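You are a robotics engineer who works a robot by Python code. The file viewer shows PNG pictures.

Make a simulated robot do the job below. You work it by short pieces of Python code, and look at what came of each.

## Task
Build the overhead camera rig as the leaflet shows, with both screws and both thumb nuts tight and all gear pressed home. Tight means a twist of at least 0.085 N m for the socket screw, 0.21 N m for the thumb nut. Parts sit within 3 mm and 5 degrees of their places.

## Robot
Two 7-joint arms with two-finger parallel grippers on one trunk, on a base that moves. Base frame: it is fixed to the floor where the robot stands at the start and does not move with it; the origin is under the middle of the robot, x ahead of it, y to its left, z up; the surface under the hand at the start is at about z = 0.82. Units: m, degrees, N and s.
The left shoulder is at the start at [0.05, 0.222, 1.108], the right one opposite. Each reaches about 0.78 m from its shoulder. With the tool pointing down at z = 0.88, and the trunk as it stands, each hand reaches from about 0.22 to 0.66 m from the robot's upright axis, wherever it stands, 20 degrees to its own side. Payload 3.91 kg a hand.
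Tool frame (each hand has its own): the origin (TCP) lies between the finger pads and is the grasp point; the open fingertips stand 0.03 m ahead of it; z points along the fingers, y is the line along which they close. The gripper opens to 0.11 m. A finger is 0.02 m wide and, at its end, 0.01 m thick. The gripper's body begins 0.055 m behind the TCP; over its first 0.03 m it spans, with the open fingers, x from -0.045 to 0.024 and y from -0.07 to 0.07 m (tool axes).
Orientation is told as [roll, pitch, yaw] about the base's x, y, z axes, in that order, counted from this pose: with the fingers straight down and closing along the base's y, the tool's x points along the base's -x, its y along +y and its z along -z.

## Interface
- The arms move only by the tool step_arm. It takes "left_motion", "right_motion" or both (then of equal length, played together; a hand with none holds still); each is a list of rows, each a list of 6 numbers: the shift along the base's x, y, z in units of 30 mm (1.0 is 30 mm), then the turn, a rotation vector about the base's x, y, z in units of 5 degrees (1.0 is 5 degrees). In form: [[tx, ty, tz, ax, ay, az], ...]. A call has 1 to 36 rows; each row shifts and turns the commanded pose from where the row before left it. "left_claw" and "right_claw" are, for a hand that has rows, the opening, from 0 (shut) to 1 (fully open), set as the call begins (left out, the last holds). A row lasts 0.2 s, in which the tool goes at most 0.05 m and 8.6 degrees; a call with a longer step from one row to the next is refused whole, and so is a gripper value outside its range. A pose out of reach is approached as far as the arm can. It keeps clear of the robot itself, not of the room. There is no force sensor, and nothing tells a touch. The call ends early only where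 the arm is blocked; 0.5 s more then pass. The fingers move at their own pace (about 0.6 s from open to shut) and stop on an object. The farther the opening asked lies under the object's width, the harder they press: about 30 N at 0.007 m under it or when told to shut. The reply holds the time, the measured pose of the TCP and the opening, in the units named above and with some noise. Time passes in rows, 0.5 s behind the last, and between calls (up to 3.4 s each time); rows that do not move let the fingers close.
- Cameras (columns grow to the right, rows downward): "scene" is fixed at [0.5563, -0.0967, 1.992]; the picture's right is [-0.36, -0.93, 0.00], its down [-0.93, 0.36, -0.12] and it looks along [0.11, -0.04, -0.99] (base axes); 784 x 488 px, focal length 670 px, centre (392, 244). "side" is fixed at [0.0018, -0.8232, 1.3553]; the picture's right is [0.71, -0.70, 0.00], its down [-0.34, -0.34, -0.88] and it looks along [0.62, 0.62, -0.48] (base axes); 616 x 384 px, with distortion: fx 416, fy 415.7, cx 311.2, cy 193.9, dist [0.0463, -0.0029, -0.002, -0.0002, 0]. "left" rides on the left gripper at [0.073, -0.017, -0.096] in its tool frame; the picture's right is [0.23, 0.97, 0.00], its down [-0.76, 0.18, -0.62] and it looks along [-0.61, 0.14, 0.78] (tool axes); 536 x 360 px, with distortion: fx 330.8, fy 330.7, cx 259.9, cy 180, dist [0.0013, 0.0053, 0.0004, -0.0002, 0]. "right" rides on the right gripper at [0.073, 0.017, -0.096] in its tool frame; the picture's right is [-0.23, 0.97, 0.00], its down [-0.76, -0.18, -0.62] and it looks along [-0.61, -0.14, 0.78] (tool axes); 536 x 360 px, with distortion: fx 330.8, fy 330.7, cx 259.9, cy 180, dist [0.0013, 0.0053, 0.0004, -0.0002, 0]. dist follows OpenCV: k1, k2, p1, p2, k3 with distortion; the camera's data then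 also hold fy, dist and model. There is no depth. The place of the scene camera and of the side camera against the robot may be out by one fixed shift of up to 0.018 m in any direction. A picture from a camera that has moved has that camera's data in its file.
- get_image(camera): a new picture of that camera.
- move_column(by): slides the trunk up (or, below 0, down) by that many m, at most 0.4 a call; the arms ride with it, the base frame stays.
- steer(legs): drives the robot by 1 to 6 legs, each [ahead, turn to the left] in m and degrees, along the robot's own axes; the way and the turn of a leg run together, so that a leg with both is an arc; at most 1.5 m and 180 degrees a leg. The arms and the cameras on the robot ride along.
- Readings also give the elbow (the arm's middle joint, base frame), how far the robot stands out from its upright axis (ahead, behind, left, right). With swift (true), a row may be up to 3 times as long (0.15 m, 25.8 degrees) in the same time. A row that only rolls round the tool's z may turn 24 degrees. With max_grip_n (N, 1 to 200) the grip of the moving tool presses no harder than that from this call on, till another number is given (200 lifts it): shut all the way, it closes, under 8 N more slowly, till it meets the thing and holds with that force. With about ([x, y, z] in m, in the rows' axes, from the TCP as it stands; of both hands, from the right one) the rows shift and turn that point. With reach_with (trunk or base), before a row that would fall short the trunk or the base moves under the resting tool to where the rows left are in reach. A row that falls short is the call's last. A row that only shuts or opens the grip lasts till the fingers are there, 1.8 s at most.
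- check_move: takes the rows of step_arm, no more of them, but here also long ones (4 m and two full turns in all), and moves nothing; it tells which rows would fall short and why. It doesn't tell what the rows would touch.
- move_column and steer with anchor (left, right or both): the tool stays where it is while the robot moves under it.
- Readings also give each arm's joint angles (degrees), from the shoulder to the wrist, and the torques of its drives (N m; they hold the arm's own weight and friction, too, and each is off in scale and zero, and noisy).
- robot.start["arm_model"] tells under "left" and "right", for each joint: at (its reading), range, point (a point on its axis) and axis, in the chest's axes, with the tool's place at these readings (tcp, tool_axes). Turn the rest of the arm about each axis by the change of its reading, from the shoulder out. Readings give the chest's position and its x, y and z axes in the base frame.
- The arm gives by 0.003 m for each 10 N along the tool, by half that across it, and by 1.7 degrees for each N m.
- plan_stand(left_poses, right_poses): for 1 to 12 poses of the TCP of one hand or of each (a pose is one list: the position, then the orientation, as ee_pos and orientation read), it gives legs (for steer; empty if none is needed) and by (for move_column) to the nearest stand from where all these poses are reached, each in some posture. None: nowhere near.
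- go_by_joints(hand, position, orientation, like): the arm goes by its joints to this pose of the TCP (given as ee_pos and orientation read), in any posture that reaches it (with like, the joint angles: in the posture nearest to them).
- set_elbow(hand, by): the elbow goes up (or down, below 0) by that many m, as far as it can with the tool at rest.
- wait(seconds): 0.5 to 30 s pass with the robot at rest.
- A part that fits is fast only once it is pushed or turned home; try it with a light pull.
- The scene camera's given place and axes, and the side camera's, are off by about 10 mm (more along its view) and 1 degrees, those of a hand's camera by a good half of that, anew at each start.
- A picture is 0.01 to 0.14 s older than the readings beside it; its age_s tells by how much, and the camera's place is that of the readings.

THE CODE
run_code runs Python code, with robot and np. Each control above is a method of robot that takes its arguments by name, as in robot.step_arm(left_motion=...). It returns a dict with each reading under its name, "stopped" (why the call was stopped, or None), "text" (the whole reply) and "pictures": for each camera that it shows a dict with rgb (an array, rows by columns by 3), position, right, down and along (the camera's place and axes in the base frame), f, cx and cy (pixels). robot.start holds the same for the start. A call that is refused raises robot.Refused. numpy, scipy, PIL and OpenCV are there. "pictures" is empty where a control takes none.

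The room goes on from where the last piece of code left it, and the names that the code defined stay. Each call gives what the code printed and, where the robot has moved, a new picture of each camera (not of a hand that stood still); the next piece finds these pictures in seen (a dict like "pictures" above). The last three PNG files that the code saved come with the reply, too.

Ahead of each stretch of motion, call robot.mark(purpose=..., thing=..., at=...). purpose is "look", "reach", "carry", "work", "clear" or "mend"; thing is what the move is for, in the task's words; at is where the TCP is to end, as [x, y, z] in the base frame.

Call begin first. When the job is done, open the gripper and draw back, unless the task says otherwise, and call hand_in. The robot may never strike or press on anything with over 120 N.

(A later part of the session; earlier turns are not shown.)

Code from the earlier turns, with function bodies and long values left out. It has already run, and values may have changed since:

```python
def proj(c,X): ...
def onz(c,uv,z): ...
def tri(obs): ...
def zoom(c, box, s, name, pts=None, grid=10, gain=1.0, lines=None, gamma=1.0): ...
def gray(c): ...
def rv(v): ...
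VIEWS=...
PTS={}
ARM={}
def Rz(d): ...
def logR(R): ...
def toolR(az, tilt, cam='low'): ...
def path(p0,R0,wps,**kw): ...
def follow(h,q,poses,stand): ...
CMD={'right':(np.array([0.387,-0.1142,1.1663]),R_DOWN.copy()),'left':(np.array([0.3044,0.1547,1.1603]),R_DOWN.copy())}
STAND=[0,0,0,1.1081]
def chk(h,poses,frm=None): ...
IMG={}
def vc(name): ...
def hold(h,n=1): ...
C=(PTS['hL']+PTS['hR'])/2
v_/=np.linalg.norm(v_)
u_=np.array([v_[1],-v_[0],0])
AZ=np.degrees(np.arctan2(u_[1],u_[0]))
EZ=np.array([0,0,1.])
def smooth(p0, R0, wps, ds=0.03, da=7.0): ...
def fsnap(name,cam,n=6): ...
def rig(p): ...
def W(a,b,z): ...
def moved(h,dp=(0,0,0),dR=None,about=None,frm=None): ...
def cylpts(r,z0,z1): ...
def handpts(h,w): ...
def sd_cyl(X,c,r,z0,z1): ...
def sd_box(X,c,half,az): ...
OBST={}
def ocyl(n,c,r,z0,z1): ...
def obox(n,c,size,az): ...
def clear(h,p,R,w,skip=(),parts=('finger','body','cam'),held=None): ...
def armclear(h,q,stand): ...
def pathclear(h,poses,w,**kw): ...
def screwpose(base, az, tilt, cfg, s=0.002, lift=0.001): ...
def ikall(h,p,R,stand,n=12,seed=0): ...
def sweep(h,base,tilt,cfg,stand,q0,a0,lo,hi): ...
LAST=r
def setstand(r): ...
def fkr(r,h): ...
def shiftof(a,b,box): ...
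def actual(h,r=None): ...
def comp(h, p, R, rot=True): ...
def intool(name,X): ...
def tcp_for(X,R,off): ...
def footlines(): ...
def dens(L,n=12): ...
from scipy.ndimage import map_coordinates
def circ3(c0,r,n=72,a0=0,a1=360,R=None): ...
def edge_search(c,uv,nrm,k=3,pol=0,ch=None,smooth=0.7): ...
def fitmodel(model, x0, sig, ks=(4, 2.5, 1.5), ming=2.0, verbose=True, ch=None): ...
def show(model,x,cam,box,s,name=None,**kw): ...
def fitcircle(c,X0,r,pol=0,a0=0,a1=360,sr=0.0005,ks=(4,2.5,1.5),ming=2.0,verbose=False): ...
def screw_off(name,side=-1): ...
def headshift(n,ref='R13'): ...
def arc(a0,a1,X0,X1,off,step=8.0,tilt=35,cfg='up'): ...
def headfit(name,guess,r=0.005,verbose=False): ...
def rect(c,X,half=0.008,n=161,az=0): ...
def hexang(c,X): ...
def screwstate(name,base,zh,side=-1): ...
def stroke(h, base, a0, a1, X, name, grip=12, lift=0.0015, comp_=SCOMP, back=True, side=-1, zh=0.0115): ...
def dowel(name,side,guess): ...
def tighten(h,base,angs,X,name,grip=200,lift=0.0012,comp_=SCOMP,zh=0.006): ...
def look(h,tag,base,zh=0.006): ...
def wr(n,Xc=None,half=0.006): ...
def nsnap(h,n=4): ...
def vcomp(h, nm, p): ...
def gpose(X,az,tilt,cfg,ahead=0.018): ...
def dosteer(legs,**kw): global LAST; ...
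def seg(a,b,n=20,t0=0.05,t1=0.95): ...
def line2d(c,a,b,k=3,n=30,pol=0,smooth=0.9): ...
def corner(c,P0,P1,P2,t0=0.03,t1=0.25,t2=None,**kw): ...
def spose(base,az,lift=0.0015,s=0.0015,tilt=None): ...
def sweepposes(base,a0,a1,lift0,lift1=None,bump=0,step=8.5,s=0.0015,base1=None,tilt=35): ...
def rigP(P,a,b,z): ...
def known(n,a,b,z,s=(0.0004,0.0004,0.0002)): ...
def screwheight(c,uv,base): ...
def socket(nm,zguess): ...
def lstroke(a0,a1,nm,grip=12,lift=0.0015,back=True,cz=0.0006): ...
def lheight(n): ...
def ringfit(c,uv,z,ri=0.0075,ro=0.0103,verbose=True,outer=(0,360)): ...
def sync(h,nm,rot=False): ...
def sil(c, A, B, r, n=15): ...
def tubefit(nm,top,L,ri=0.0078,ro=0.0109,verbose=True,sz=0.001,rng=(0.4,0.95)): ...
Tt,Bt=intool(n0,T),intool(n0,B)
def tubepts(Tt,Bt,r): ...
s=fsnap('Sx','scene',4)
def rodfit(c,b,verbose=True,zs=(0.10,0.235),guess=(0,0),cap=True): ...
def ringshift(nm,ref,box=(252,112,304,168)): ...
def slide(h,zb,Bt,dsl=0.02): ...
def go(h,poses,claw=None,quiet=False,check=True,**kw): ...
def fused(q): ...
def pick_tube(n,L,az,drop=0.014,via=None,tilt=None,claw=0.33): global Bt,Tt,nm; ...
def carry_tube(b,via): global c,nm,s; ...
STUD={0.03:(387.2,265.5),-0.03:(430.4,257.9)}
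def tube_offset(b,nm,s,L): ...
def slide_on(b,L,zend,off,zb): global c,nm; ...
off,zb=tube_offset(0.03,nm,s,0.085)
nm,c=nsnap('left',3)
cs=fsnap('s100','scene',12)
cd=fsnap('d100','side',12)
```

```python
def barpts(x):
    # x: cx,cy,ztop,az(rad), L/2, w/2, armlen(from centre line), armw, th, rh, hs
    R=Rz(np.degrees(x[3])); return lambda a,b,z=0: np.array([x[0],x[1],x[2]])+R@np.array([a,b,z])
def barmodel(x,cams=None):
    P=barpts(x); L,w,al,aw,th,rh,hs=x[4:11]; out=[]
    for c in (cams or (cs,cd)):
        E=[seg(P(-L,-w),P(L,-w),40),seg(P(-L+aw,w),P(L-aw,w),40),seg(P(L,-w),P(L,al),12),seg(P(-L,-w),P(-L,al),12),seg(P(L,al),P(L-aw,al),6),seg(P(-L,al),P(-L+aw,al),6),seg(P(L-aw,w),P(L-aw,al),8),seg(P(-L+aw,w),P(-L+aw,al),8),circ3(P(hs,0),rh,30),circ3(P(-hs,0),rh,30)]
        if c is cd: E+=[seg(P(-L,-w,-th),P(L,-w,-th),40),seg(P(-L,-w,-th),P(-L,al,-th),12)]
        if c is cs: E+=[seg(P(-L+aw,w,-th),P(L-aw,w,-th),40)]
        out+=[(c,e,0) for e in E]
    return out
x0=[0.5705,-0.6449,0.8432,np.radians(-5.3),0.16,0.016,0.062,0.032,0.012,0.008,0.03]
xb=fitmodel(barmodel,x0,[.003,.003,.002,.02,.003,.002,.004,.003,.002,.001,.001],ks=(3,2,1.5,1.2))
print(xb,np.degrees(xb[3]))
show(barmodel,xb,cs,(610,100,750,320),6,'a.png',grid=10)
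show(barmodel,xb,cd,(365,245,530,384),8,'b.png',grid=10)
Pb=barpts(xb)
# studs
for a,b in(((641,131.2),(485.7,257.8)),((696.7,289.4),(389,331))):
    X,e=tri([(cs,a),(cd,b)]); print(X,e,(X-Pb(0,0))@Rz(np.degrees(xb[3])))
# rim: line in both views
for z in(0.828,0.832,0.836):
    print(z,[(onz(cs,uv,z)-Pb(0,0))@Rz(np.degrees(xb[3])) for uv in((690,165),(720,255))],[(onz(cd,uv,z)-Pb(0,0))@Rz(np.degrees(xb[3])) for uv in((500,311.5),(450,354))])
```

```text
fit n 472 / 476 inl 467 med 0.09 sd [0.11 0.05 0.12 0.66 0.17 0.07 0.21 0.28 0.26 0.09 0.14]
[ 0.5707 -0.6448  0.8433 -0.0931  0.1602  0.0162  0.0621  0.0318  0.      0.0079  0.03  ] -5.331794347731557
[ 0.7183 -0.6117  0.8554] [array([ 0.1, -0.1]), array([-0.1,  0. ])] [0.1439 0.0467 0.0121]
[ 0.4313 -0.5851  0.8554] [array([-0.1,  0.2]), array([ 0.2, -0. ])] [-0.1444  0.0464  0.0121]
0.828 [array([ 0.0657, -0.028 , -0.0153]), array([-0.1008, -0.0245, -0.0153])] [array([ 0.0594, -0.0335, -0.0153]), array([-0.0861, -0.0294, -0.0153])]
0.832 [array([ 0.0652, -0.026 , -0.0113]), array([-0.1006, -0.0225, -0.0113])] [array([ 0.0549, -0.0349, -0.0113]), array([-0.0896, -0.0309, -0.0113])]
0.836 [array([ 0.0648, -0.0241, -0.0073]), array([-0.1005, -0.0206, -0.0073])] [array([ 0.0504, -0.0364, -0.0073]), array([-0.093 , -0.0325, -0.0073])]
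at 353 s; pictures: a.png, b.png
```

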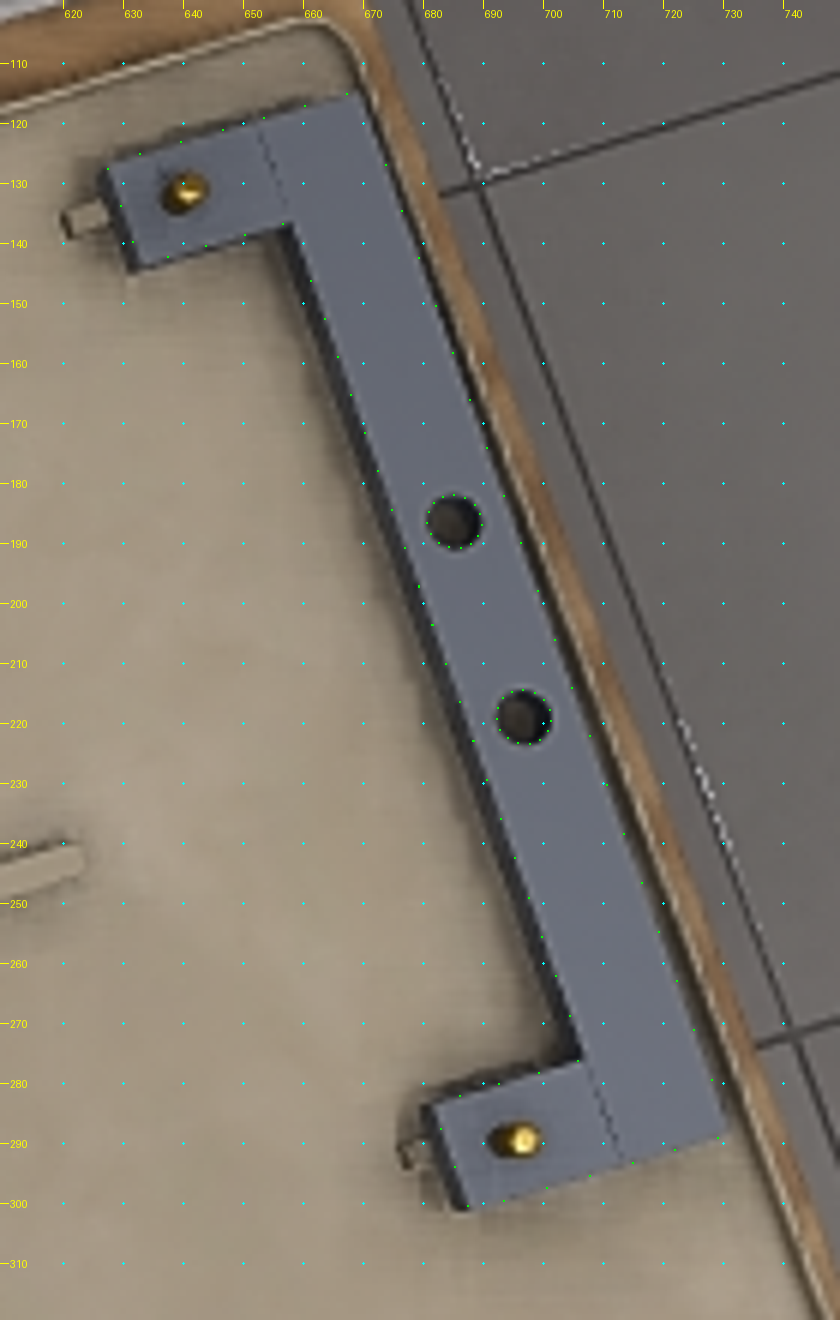

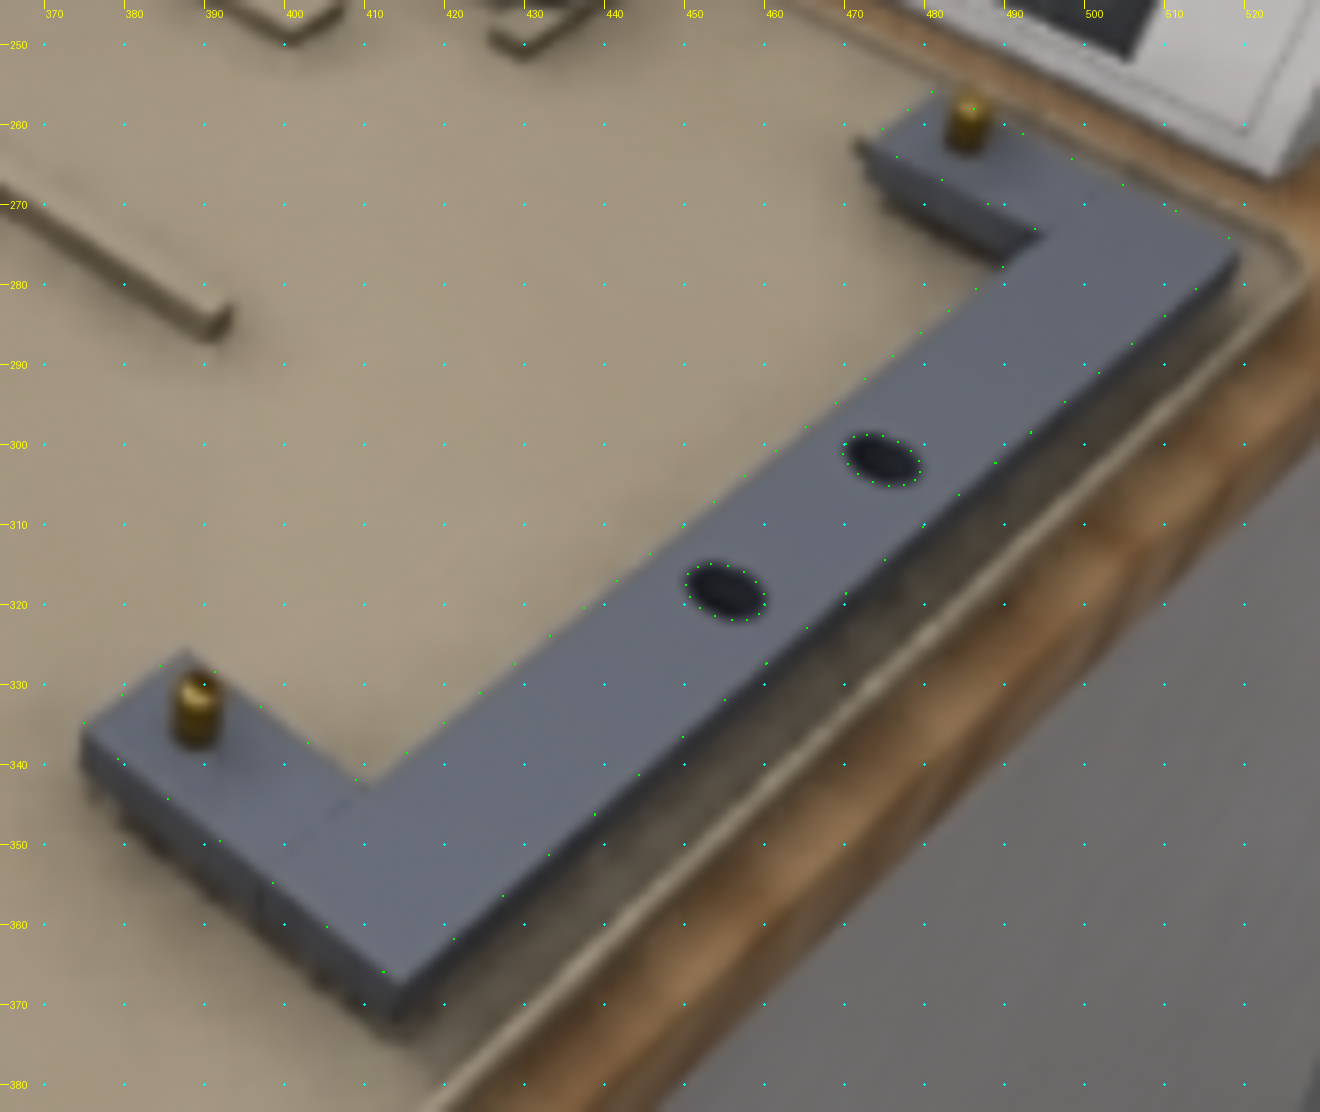

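```python
Rb=Rz(np.degrees(xb[3]))
def prof(c,P):
    uv=proj(c,P); return map_coordinates(gray(c),[uv[:,1],uv[:,0]],order=3)
# thickness: vertical profile on the near end face (side cam) and outer face
zs=np.arange(0.004,-0.024,-0.001)
for nm_,c,pts in(('end',cd,[(-0.1602,b) for b in np.linspace(-0.01,0.055,20)]),('outer',cd,[(a,-0.0162) for a in np.linspace(-0.14,0.0,30)]),('inner',cs,[(a,0.0162) for a in np.linspace(-0.1,0.1,40)]),('farArm',cd,[(0.128,b) for b in np.linspace(0.03,0.05,10)])):
    print(nm_,np.round([prof(c,[Pb(a,b,z) for a,b in pts]).mean() for z in zs]).astype(int))
# rim: brightest line
for c in(cs,cd):
    for z in(0.829,0.833,0.837):
        o=[]
        for a0 in(-0.08,0.0,0.06):
            bs=np.arange(-0.045,-0.020,0.0005); pr=[prof(c,[Pb(a,b,z-xb[2]) for a in np.linspace(a0-.02,a0+.02,20)]).mean() for b in bs]; o.append(bs[np.argmax(pr)])
        print(z,np.round(o,4))
```

```text
end [112 110 106  98  86  76  68  64  63  62  62  61  60  59  59  58  57  57  59  64  72  81  91  99 104 107 110 111]
outer [109 105  98  89  79  69  60  54  50  48  48  48  49  50  52  54  56  58  60  61  62  63  64  66  67  69  71  72]
inner [118 118 112 100  85  69  57  50  49  50  51  50  50  51  55  62  71  79  85  87  87  85  84  84  85  87  89  93]
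farArm [ 97  97  95  91  84  76  70  67  65  65  64  64  63  61  57  52  47  45  46  52  61  73  84  93  99 102 105 108]
0.829 [-0.03  -0.029 -0.028]
0.833 [-0.0285 -0.027  -0.0265]
0.837 [-0.0265 -0.025  -0.0245]
0.829 [-0.0285 -0.0275 -0.0265]
0.833 [-0.03  -0.029 -0.028]
0.837 [-0.0315 -0.0305 -0.0295]
at 353 s; pictures: none, as the robot has not moved
```

```python
AZB=np.degrees(xb[3]); TH=0.012
def bargrasp(tilt,a_c,zlow=0.8325):
    # a_c: place along the bar of the lowest fingertip corner
    R=toolR(AZB,tilt,'up'); X=Pb(a_c,0); X[2]=zlow
    return tcp_for(X,R,[-0.01,0,0.03]),R
def barframe_at(z): return W(0,0,z),Rz(AZ+90)      # top centre of bar at height z over plate
def tool_for(pg,Rg,Pbar0,Rbar0,Pbar1,Rbar1):
    D=Rbar1@Rbar0.T; return Pbar1+D@(pg-Pbar0),D@Rg
for tilt in(50,55):
    for a_c in(-0.03,-0.025,-0.02,-0.015,-0.01,-0.005):
        pg,Rg=bargrasp(tilt,a_c)
        ps=[tool_for(pg,Rg,Pb(0,0),Rb,*barframe_at(z)) for z in np.arange(0.107,0.28,0.005)]
        print(tilt,a_c,pathclear('right',ps,0.032,parts=('body','cam')),pathclear('right',ps,0.032,parts=('finger',)))
print(LAST['right_joint angles'],LAST['left_joint angles'],ARM['right']['rng'].T)
```

```text
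50 -0.03 ((0.0195, 'cam', 'rodR'), 0) ((0.0051, 'finger', 'blueR'), 0)
50 -0.025 ((0.0145, 'cam', 'rodR'), 0) ((0.0059, 'finger', 'blueR'), 0)
50 -0.02 ((0.0095, 'cam', 'rodR'), 0) ((0.0074, 'finger', 'blueR'), 0)
50 -0.015 ((0.0045, 'cam', 'rodR'), 0) ((0.0086, 'finger', 'rodR'), 0)
50 -0.01 ((-0.0004, 'cam', 'rodR'), 0) ((0.0086, 'finger', 'rodR'), 0)
50 -0.005 ((-0.0051, 'cam', 'rodR'), 0) ((0.0086, 'finger', 'rodR'), 0)
55 -0.03 ((0.0318, 'cam', 'rodR'), 0) ((0.0051, 'finger', 'blueR'), 0)
55 -0.025 ((0.0268, 'cam', 'rodR'), 0) ((0.0059, 'finger', 'blueR'), 0)
55 -0.02 ((0.0218, 'cam', 'rodR'), 0) ((0.0073, 'finger', 'blueR'), 0)
55 -0.015 ((0.0168, 'cam', 'rodR'), 0) ((0.0086, 'finger', 'rodR'), 0)
55 -0.01 ((0.0118, 'cam', 'rodR'), 0) ((0.0086, 'finger', 'rodR'), 0)
55 -0.005 ((0.0069, 'cam', 'rodR'), 0) ((0.0086, 'finger', 'rodR'), 0)
[124.6, 107.2, -108.2, 139.0, -112.9, 85.4, 51.2] [85.8, 78.9, -100.3, 131.1, 30.4, -88.8, -77.9] [[ -66.  -23. -147.    2. -164. -115. -172.]
 [ 170.  147.  147.  144.  164.  115.  172.]]
at 353 s; pictures: none, as the robot has not moved
```

```python
TB=55; pgb,Rgb=bargrasp(TB,-0.012)
def barplan(hd,base=(0.065,0.009)):
    st=[base[0],base[1],hd,1.115]
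    D=Rz(hd-STAND[2]); p,R=CMD['right']; p=np.array([st[0],st[1],0])+D@(p-[STAND[0],STAND[1],0]); R=D@R
    pre=pgb+EZ*0.04
    A=smooth(p,R,[(pre,Rgb)])+path(pre,Rgb,[(pgb,Rgb)])
    hov,Rh=tool_for(pgb,Rgb,Pb(0,0),Rb,*barframe_at(0.263+0.012+0.012))
    end,_=tool_for(pgb,Rgb,Pb(0,0),Rb,*barframe_at(0.107))
    mid=(pgb+hov)/2; mid[2]=hov[2]
    B=smooth(pgb,Rgb,[(pgb+EZ*0.04,Rgb),(mid,Rz(35)@Rgb),(hov,Rh)])
    Cc=path(hov,Rh,[(end,Rh)])
    q=np.array(LAST['right_joint angles']); out=[]
    for ps in(A,B,Cc):
        Q,E=follow('right',q,ps,st); q=Q[-1]; out.append((Q,E))
    return out,st
for hd in(-15,-8,0,8,15,25):
    o,st=barplan(hd)
    print(hd,[ (np.round(E.max(),4)) for Q,E in o]); 
    for Q,E in o: print('   ',np.round(Q[-1]).astype(int),armclear('right',Q[-1],st))
```

```text
-15 [np.float64(0.0001), np.float64(0.0), np.float64(0.0)]
    [ 62  59 -73  51 -60  27 -44] (0.0977, 'fore', 'table')
    [ 97  14 -70  39 -53  85 -63] (0.1467, 'fore', 'shelf')
    [ 79  18 -75  46 -53  71 -75] (0.1015, 'fore', 'rodR')
-8 [np.float64(0.0001), np.float64(0.0), np.float64(0.0)]
    [ 60  72 -78  59 -48  22 -48] (0.0977, 'fore', 'table')
    [ 94  28 -69  54 -54  81 -57] (0.1467, 'fore', 'shelf')
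    [ 76  32 -73  60 -54  67 -70] (0.1015, 'fore', 'rodR')
0 [np.float64(0.0001), np.float64(0.0), np.float64(0.0)]
    [ 63  85 -91  65 -21  17 -67] (0.0977, 'fore', 'table')
    [ 91  43 -65  67 -56  79 -51] (0.1467, 'fore', 'shelf')
    [ 72  46 -70  72 -55  64 -66] (0.1015, 'fore', 'rodR')
8 [np.float64(0.0002), np.float64(0.0001), np.float64(0.0)]
    [  87   97 -120   68   -8   18  -79] (0.0978, 'fore', 'table')
    [ 78  53 -45  77 -66  85 -43] (0.1467, 'fore', 'shelf')
    [ 58  58 -52  81 -61  65 -61] (0.1015, 'fore', 'rodR')
15 [np.float64(0.0002), np.float64(0.0001), np.float64(0.0)]
    [ 109  113 -128   68  -41   24  -59] (0.0978, 'fore', 'table')
    [ 77  67 -47  84 -60  81 -43] (0.1467, 'fore', 'shelf')
    [ 54  72 -54  88 -53  59 -64] (0.1015, 'fore', 'rodR')
25 [np.float64(0.0001), np.float64(0.0), np.float64(0.0)]
    [ 116  130 -116   66  -59   35  -55] (0.0977, 'fore', 'table')
    [ 86  88 -62  91 -49  76 -46] (0.1467, 'fore', 'shelf')
    [ 67  92 -78  95 -37  51 -74] (0.1015, 'fore', 'rodR')
at 353 s; pictures: none, as the robot has not moved
```

```python
p,R=CMD['left']
wps=[(p-u_*0.036+EZ*0.012,R),(p-u_*0.040+v_*0.045+EZ*0.04,toolR(AZ+2,46,'up')),(np.array([0.665,0.06,1.03]),toolR(0,42,'up'))]
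ps=smooth(p,R,wps,ds=0.022)
Q,E=follow('left',np.array(LAST['left_joint angles']),ps,STAND)
for (pp,RR),q,e in zip(ps,Q,E): print(rig(pp),np.round(q).astype(int),round(e,4),clear('left',pp,RR,0.036))
print(chk('left',ps))
```

```text
[-40.76  27.6  100.51] [ 82  78 -98 136  29 -93 -74] 0.0001 (0.0083, 'finger', 'blueL')
[-50.37  32.46 108.66] [ 80  79 -95 138  30 -95 -75] 0.0001 (0.0152, 'finger', 'blueL')
[-52.3   49.72 120.04] [ 81  83 -92 140  34 -94 -77] 0.0001 (0.0165, 'finger', 'rodL')
[-53.85  71.4  132.17] [ 81  89 -88 142  38 -93 -81] 0.0001 (0.0217, 'finger', 'rodL')
[-53.67  89.61 142.68] [ 74  93 -79 143  42 -92 -83] 0.0005 (0.0341, 'finger', 'rodL')
[-51.34 107.86 152.88] [ 68  98 -70 143  45 -90 -85] 0.0016 (0.0494, 'finger', 'rodL')
[-47.   126.3  162.81] [ 68 103 -68 143  49 -88 -87] 0.0001 (0.059, 'body', 'rodL')
[-40.76 144.88 172.4 ] [ 67 107 -65 142  52 -85 -90] 0.0001 (0.0609, 'body', 'rodL')
[-32.73 163.52 181.6 ] [ 66 111 -63 139  55 -82 -93] 0.0001 (0.0675, 'body', 'rodL')
[-23.04 182.18 190.37] [ 65 114 -61 137  58 -80 -96] 0.0001 (0.0784, 'body', 'rodL')
[-11.8  200.79 198.66] [ 64 116 -60 133  61 -78 -99] 0.0 (0.0927, 'body', 'rodL')
True
at 353 s; pictures: scene, side
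```

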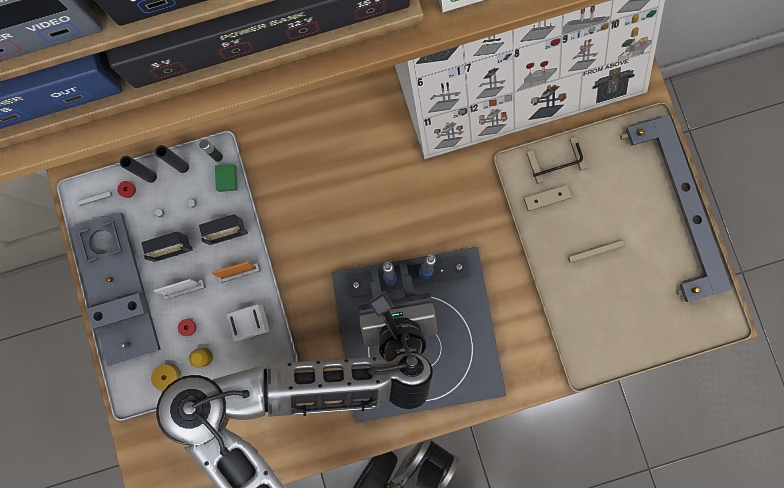

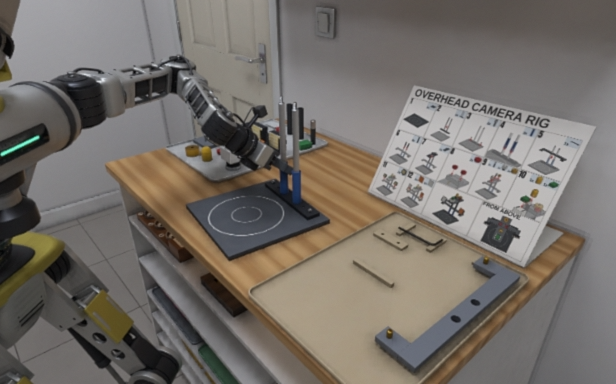

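```python
p,R=CMD['left']
wps=[(p-u_*0.033+EZ*0.008,R),(p-u_*0.033+v_*0.04+EZ*0.02,toolR(AZ,44,'up')),(np.array([0.69,0.06,1.02]),toolR(0,42,'up'))]
ps=smooth(p,R,wps,ds=0.022)
Q,E=follow('left',np.array(LAST['left_joint angles']),ps,STAND)
cl=pathclear('left',ps,0.036); print(Q[:,3].max(),E.max(),cl)
assert Q[:,3].max()<141 and cl[0][0]>0.006
robot.mark(purpose='clear',thing='blue spacer',at=[0.69,0.06,1.02])
go('left',ps)
D=Rz(-10-STAND[2]); pr=np.array([STAND[0],STAND[1],0])+D@(CMD['right'][0]-[STAND[0],STAND[1],0]); print(pr)
robot.mark(purpose='reach',thing='light bar',at=[float(v) for v in pgb])
r=dosteer([[0,float(-10-STAND[2])]])
```

```text
140.4153017389096 8.729458667301348e-05 ((0.0086, 'finger', 'blueL'), 2)
t=356.3 left cmd [0.69 0.06 1.02] meas-cmd [ 0.   1.  -0.4] [0.07 0.   0.27] fk-cmd [-0.5  1.8 -1.5] [0.15 0.12 0.39] open 0.036
   q [  96.2  110.   -83.6  128.    55.9  -87.9 -109.2] tau [1.89, -1.85, 6.21, -1.21, -0.68, 0.26, -0.03] chest z 1.1102 stopped: None
[ 0.3301 -0.4537  1.    ]
None [0.0653, 0.0048, -10.2] [0.0657, 0.0076, np.float64(-10.376083067351), 1.11]
t=358.8 left cmd [0.4725 0.4847 1.02  ] meas-cmd [-2.2  1.5  0.5] [0.23 0.09 0.22] fk-cmd [-1.6  0.8  0.3] [0.04 0.06 0.28] open 0.036
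   q [  96.2  110.   -83.2  128.    56.1  -88.  -109.4] tau [1.69, -1.94, 5.77, -1.41, -0.75, 0.12, -0.01] chest z 1.11 stopped: None
t=358.8 right cmd [ 0.3276 -0.4568  1.    ] meas-cmd [-5.5 -0.1  0.1] [-0.06 -0.43 -0.22] fk-cmd [-4.7 -0.7 -0.8] [-0.   -0.32 -0.21] open 0.022
   q [ 125.3  107.2 -108.2  139.1 -112.5   85.9   51.1] tau [2.1, -4.29, 6.02, -0.08, -0.27, -0.57, -0.02] chest z 1.11 stopped: None
at 359 s; pictures: scene, right, left, side
```

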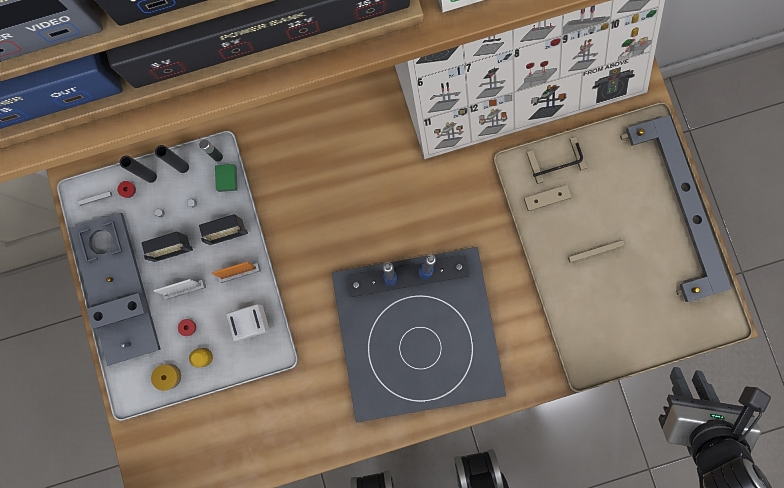

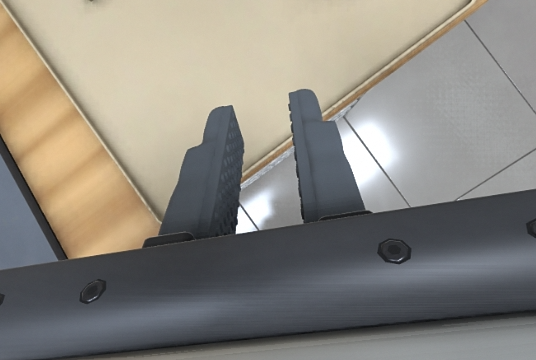

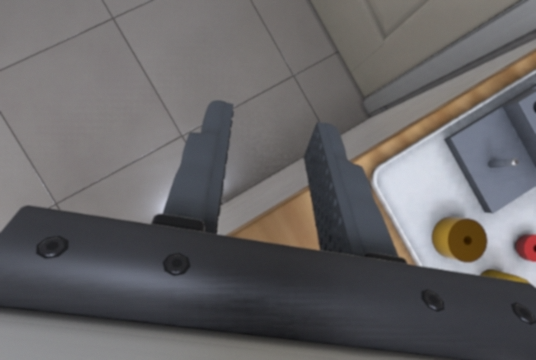

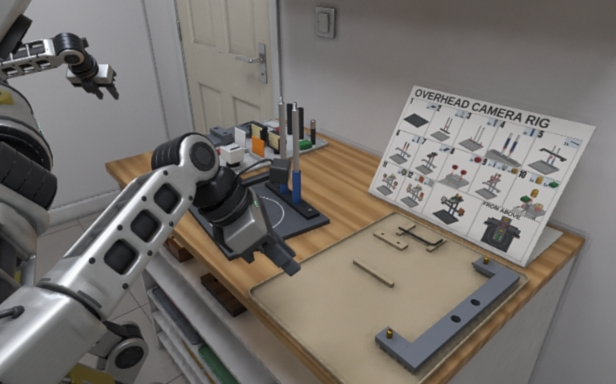

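```python
S_ref=fsnap('Sref4','scene',10); D_ref=fsnap('Dref4','side',10)
nm,c=nsnap('right',2); sync('right',nm)
pgb,Rgb=bargrasp(TB,-0.012,0.833)
obox('bar',Pb(0,0,-0.006),(0.32,0.032,0.012),AZB); obox('barA1',Pb(0.144,0.039,0),(0.032,0.046,0.024),AZB); obox('barA2',Pb(-0.144,0.039,0),(0.032,0.046,0.024),AZB)
pre=pgb+EZ*0.03
ps=smooth(*CMD['right'],[(pre+EZ*0.04-Rb[:,0]*0.03,Rgb),(pre,Rgb)],ds=0.035)
print(len(ps),pathclear('right',ps,0.046),clear('right',pgb,Rgb,0.046),clear('right',pgb,Rgb,0.046,parts=('body','cam')))
go('right',ps,claw=0.42)
nm,c=nsnap('right',4); sync('right',nm)
zoom(c,(0,0,536,360),2.5,'a.png',grid=0,pts=proj(c,[Pb(0.03,0),Pb(-0.03,0),Pb(0,0.016),Pb(0,-0.016)]))
```

```text
R80 cam-cmd [-5.5  0.1 -1.5] [-0.05 -0.37 -0.28]
10 ((0.0209, 'finger', 'bar'), 9) (0.007, 'finger', 'bar') (0.0098, 'body', 'bar')
t=361.2 right cmd [ 0.54   -0.6419  0.8884] meas-cmd [ 0.8 -0.3  0.2] [ 0.32 -0.23 -0.48] fk-cmd [ 0.5 -1.5  1.3] [ 0.35 -0.23 -0.54] open 0.0457
   q [  86.6   70.4 -109.9   61.   -38.    19.9  -48.4] tau [10.23, 1.25, 6.22, -0.81, 0.19, -0.58, 0.01] chest z 1.11 stopped: None
R81 cam-cmd [-1.2  0.1  1.5] [ 0.38 -0.19 -0.49]
at 361 s; pictures: scene, right, side, a.png
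```

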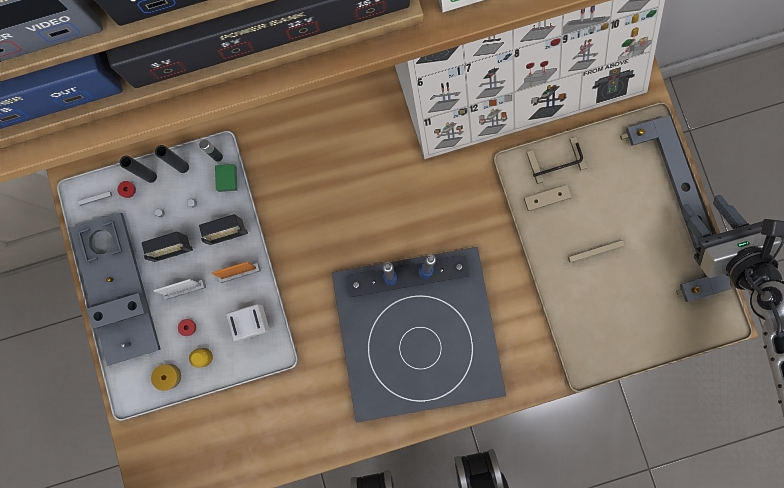

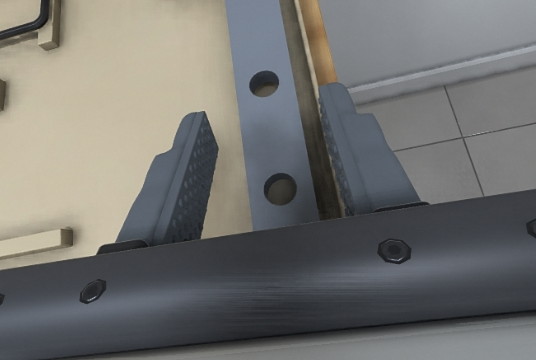

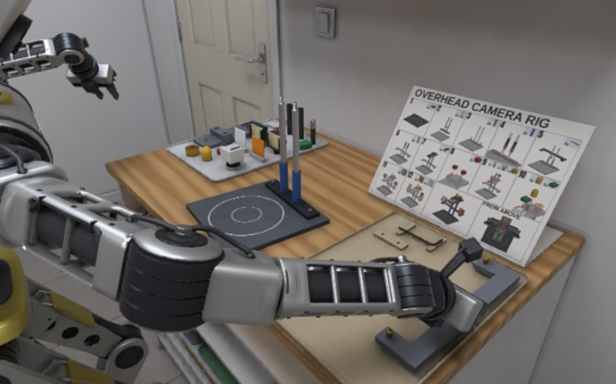

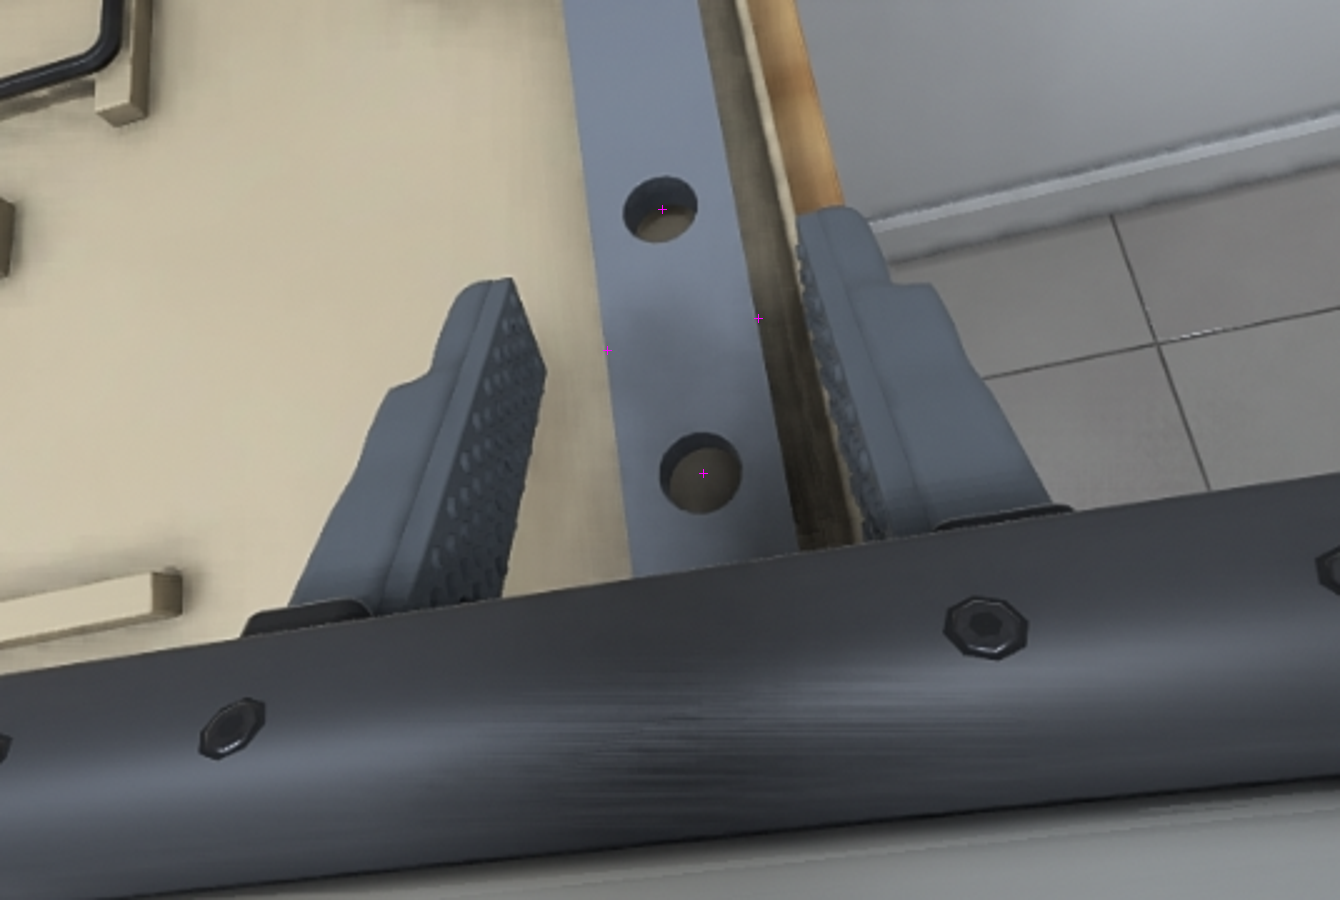

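```python
def barfit(c,P0,R0,sig=(.003,.003,.002,.01,.01,.02),alim=(-0.04,0.09),verbose=True):
    def fr(x): return P0+x[:3],rv(x[3:6])@R0
    def m(x):
        P,R=fr(x); f=lambda a,b:P+R@np.array([a,b,0])
        return [(c,circ3(f(0.03,0),x[6],50,R=R),0),(c,circ3(f(-0.03,0),x[6],50,R=R),0),(c,seg(f(alim[0],x[7]),f(alim[1],x[7]),50),0),(c,seg(f(alim[0],-x[7]),f(alim[1],-x[7]),50),0)]
    x=fitmodel(m,[0,0,0,0,0,0,0.008,0.016],list(sig)+[.0003,.0002],ks=(4,2.5,1.5),ming=1.5,verbose=verbose); P,R=fr(x)
    if verbose: print('d',np.round(x[:3]*1000,2),np.round(np.degrees(x[3:6]),2),'rh,w',np.round(x[6:]*1000,2))
    return P,R,(m,x,c)
P1,R1,mm=barfit(c,Pb(0,0),Rb,sig=(.003,.003,.002,.004,.004,.02))
sync('right',nm,rot=True)
tg=pgb+(P1-Pb(0,0))*[1,1,0.5]; Rt=rv([0,0,logR(R1@Rb.T)[2]])@Rgb
go('right',path(*CMD['right'],[(tg+EZ*0.01,Rt),(tg,Rt,dict(ds=0.005))],ds=0.012))
nm,c=nsnap('right',4)
P1,R1,mm=barfit(c,Pb(0,0),Rb,sig=(.003,.003,.002,.004,.004,.02))
V=VIEWS[nm]; print('bar centre in tool',intool(nm,P1),'low corner over bar top',(V['p']+V['R']@[-.01,0,.03]-P1)@R1, np.degrees(logR(V['R']@(R1@Rb.T@Rgb).T)))
show(*mm,(100,0,440,260),4,'a.png',grid=0)
```

```text
fit n 199 / 200 inl 199 med 0.08 sd [0.16 0.04 0.37 3.94 4.23 0.81 0.03 0.04]
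d [0.25 0.51 0.1 ] [-0.02  0.11 -0.07] rh,w [ 8.19 16.  ]
t=362.6 right cmd [ 0.5403 -0.6414  0.8585] meas-cmd [-0.2  1.4 -0.3] [-0.06  0.01  0.12] fk-cmd [ 1.2  1.3 -0.7] [-0.13 -0.05  0.2 ] open 0.0457
   q [  77.7   68.4 -103.5   58.1  -32.    18.6  -56.7] tau [10.0, 3.48, 6.36, -0.61, 0.33, -0.48, -0.04] chest z 1.11 stopped: None
R82 cam-cmd [ 0.3  0.4 -2.1] [-0.19 -0.04  0.16]
fit n 174 / 200 inl 174 med 0.08 sd [0.2  0.03 0.4  3.81 5.26 0.96 0.03 0.05]
d [0.17 0.52 0.5 ] [-0.01  0.38  0.03] rh,w [ 8.17 15.94]
bar centre in tool [0.0062 0.0011 0.0327] low corner over bar top [-0.0114  0.0011 -0.0118] [-0.1176 -0.4092  0.0583]
at 363 s; pictures: scene, right, side, a.png
```

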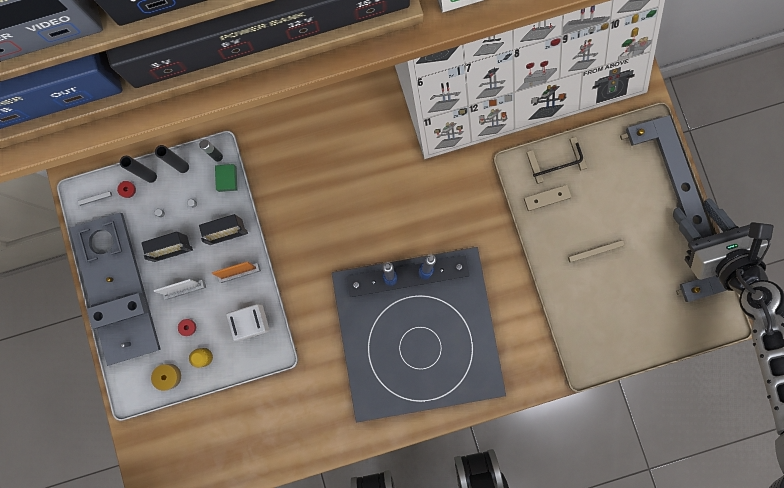

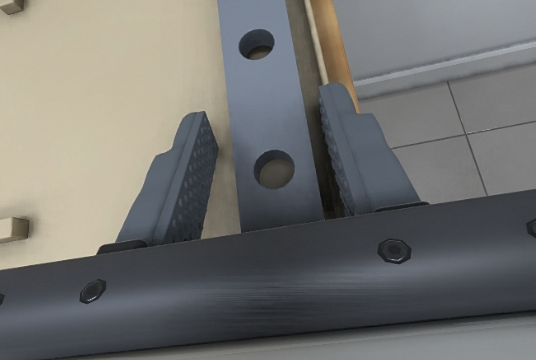

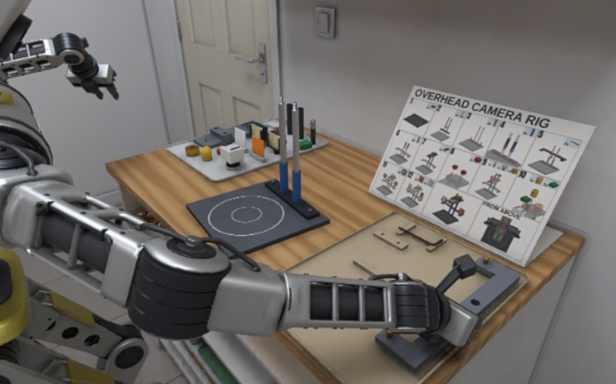

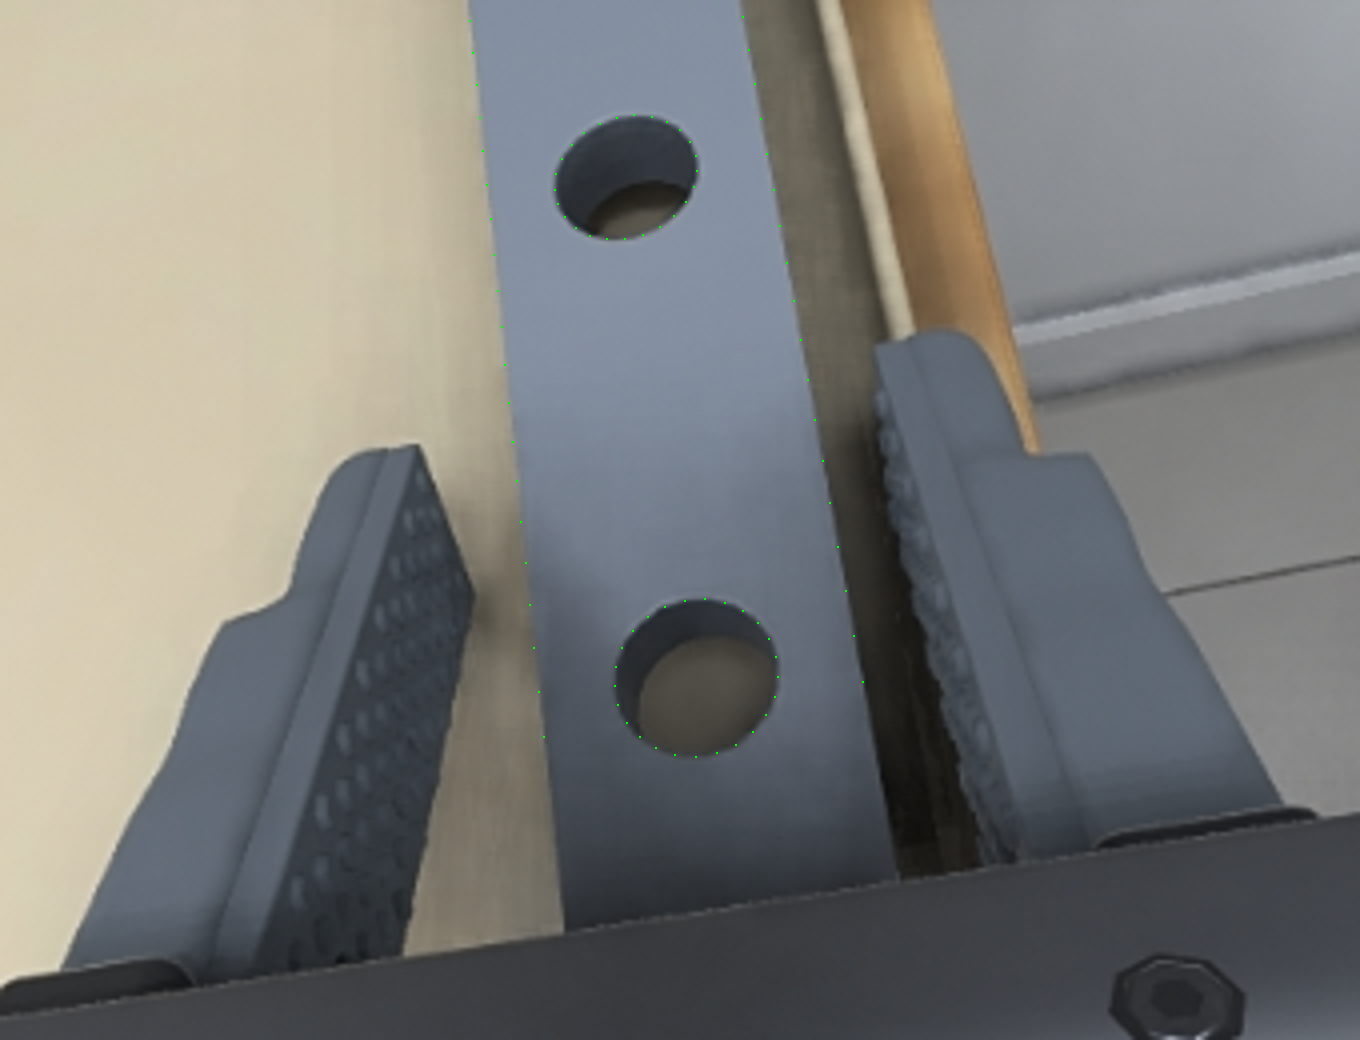

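```python
Pt0=intool(nm,P1); Rt0=VIEWS[nm]['R'].T@R1
go('right',[moved('right',CMD['right'][1][:,1]*0.0009)],claw=0,max_grip_n=200)
go('right',hold('right',1)) if LAST['right_opening']>0.034 else None
assert 0.027<LAST['right_opening']<0.034
robot.mark(purpose='carry',thing='light bar',at=[float(v) for v in tool_for(pgb,Rgb,Pb(0,0),Rb,*barframe_at(0.107))[0]])
go('right',path(*CMD['right'],[moved('right',EZ*0.01)+(dict(ds=0.005),),moved('right',EZ*0.045)],ds=0.018))
for k in('bar','barA1','barA2'): del OBST[k]
nm,c=nsnap('right',4); V=VIEWS[nm]
Pt0[1]=0.0002
P1,R1,mm=barfit(c,V['p']+V['R']@Pt0,V['R']@Rt0,sig=(.002,.002,.002,.004,.03,.02))
print(intool(nm,P1),Pt0, np.degrees(logR(R1@Rb.T)))
cs=fsnap('Sx','scene',5); cd=fsnap('Dx','side',5)
def baroutline(P,R): 
    f=lambda a,b,z=0:P+R@np.array([a,b,z]); return [f(a,b) for a,b in((-.16,-.016),(.16,-.016),(.16,.062),(.128,.062),(.128,.016),(-.128,.016),(-.128,.062),(-.16,.062),(-.16,-.016))]
zoom(cd,(365,215,550,384),6,'b.png',grid=0,lines=[proj(cd,baroutline(P1,R1))])
zoom(cs,(610,90,784,320),5,'a.png',grid=0,lines=[proj(cs,baroutline(P1,R1))])
```

```text
t=363.1 right cmd [ 0.5402 -0.6423  0.8585] meas-cmd [1.  1.7 0. ] [0.  0.  0.3] fk-cmd [ 1.5  1.1 -1. ] [0.06 0.01 0.22] open 0.0317
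   q [  77.4   68.2 -103.1   57.5  -31.7   19.1  -57. ] tau [10.02, 3.35, 6.2, -1.58, 0.22, -0.69, -0.04] chest z 1.11 stopped: None
t=364.6 right cmd [ 0.5402 -0.6423  0.9035] meas-cmd [ 0.9  0.4 -0.8] [-0.15  0.22 -0.04] fk-cmd [-0.   0.  -1.7] [-0.14  0.18  0.13] open 0.0317
   q [  89.5   71.1 -111.1   62.2  -42.3   21.2  -44.8] tau [10.34, 1.77, 7.96, -1.6, 0.6, -0.98, -0.01] chest z 1.11 stopped: None
R83 cam-cmd [-0.9  0.7 -2.8] [-0.04  0.2   0.11]
fit n 165 / 200 inl 163 med 0.10 sd [0.22 0.04 0.45 4.07 5.92 1.14 0.03 0.06]
d [ 0.71  0.25 -1.54] [-0.05 -0.67 -0.09] rh,w [ 8.21 16.09]
[ 0.0053 -0.0001  0.0342] [0.0062 0.0002 0.0327] [-0.0385 -0.0588 -0.152 ]
at 365 s; pictures: scene, right, side, b.png, a.png
```

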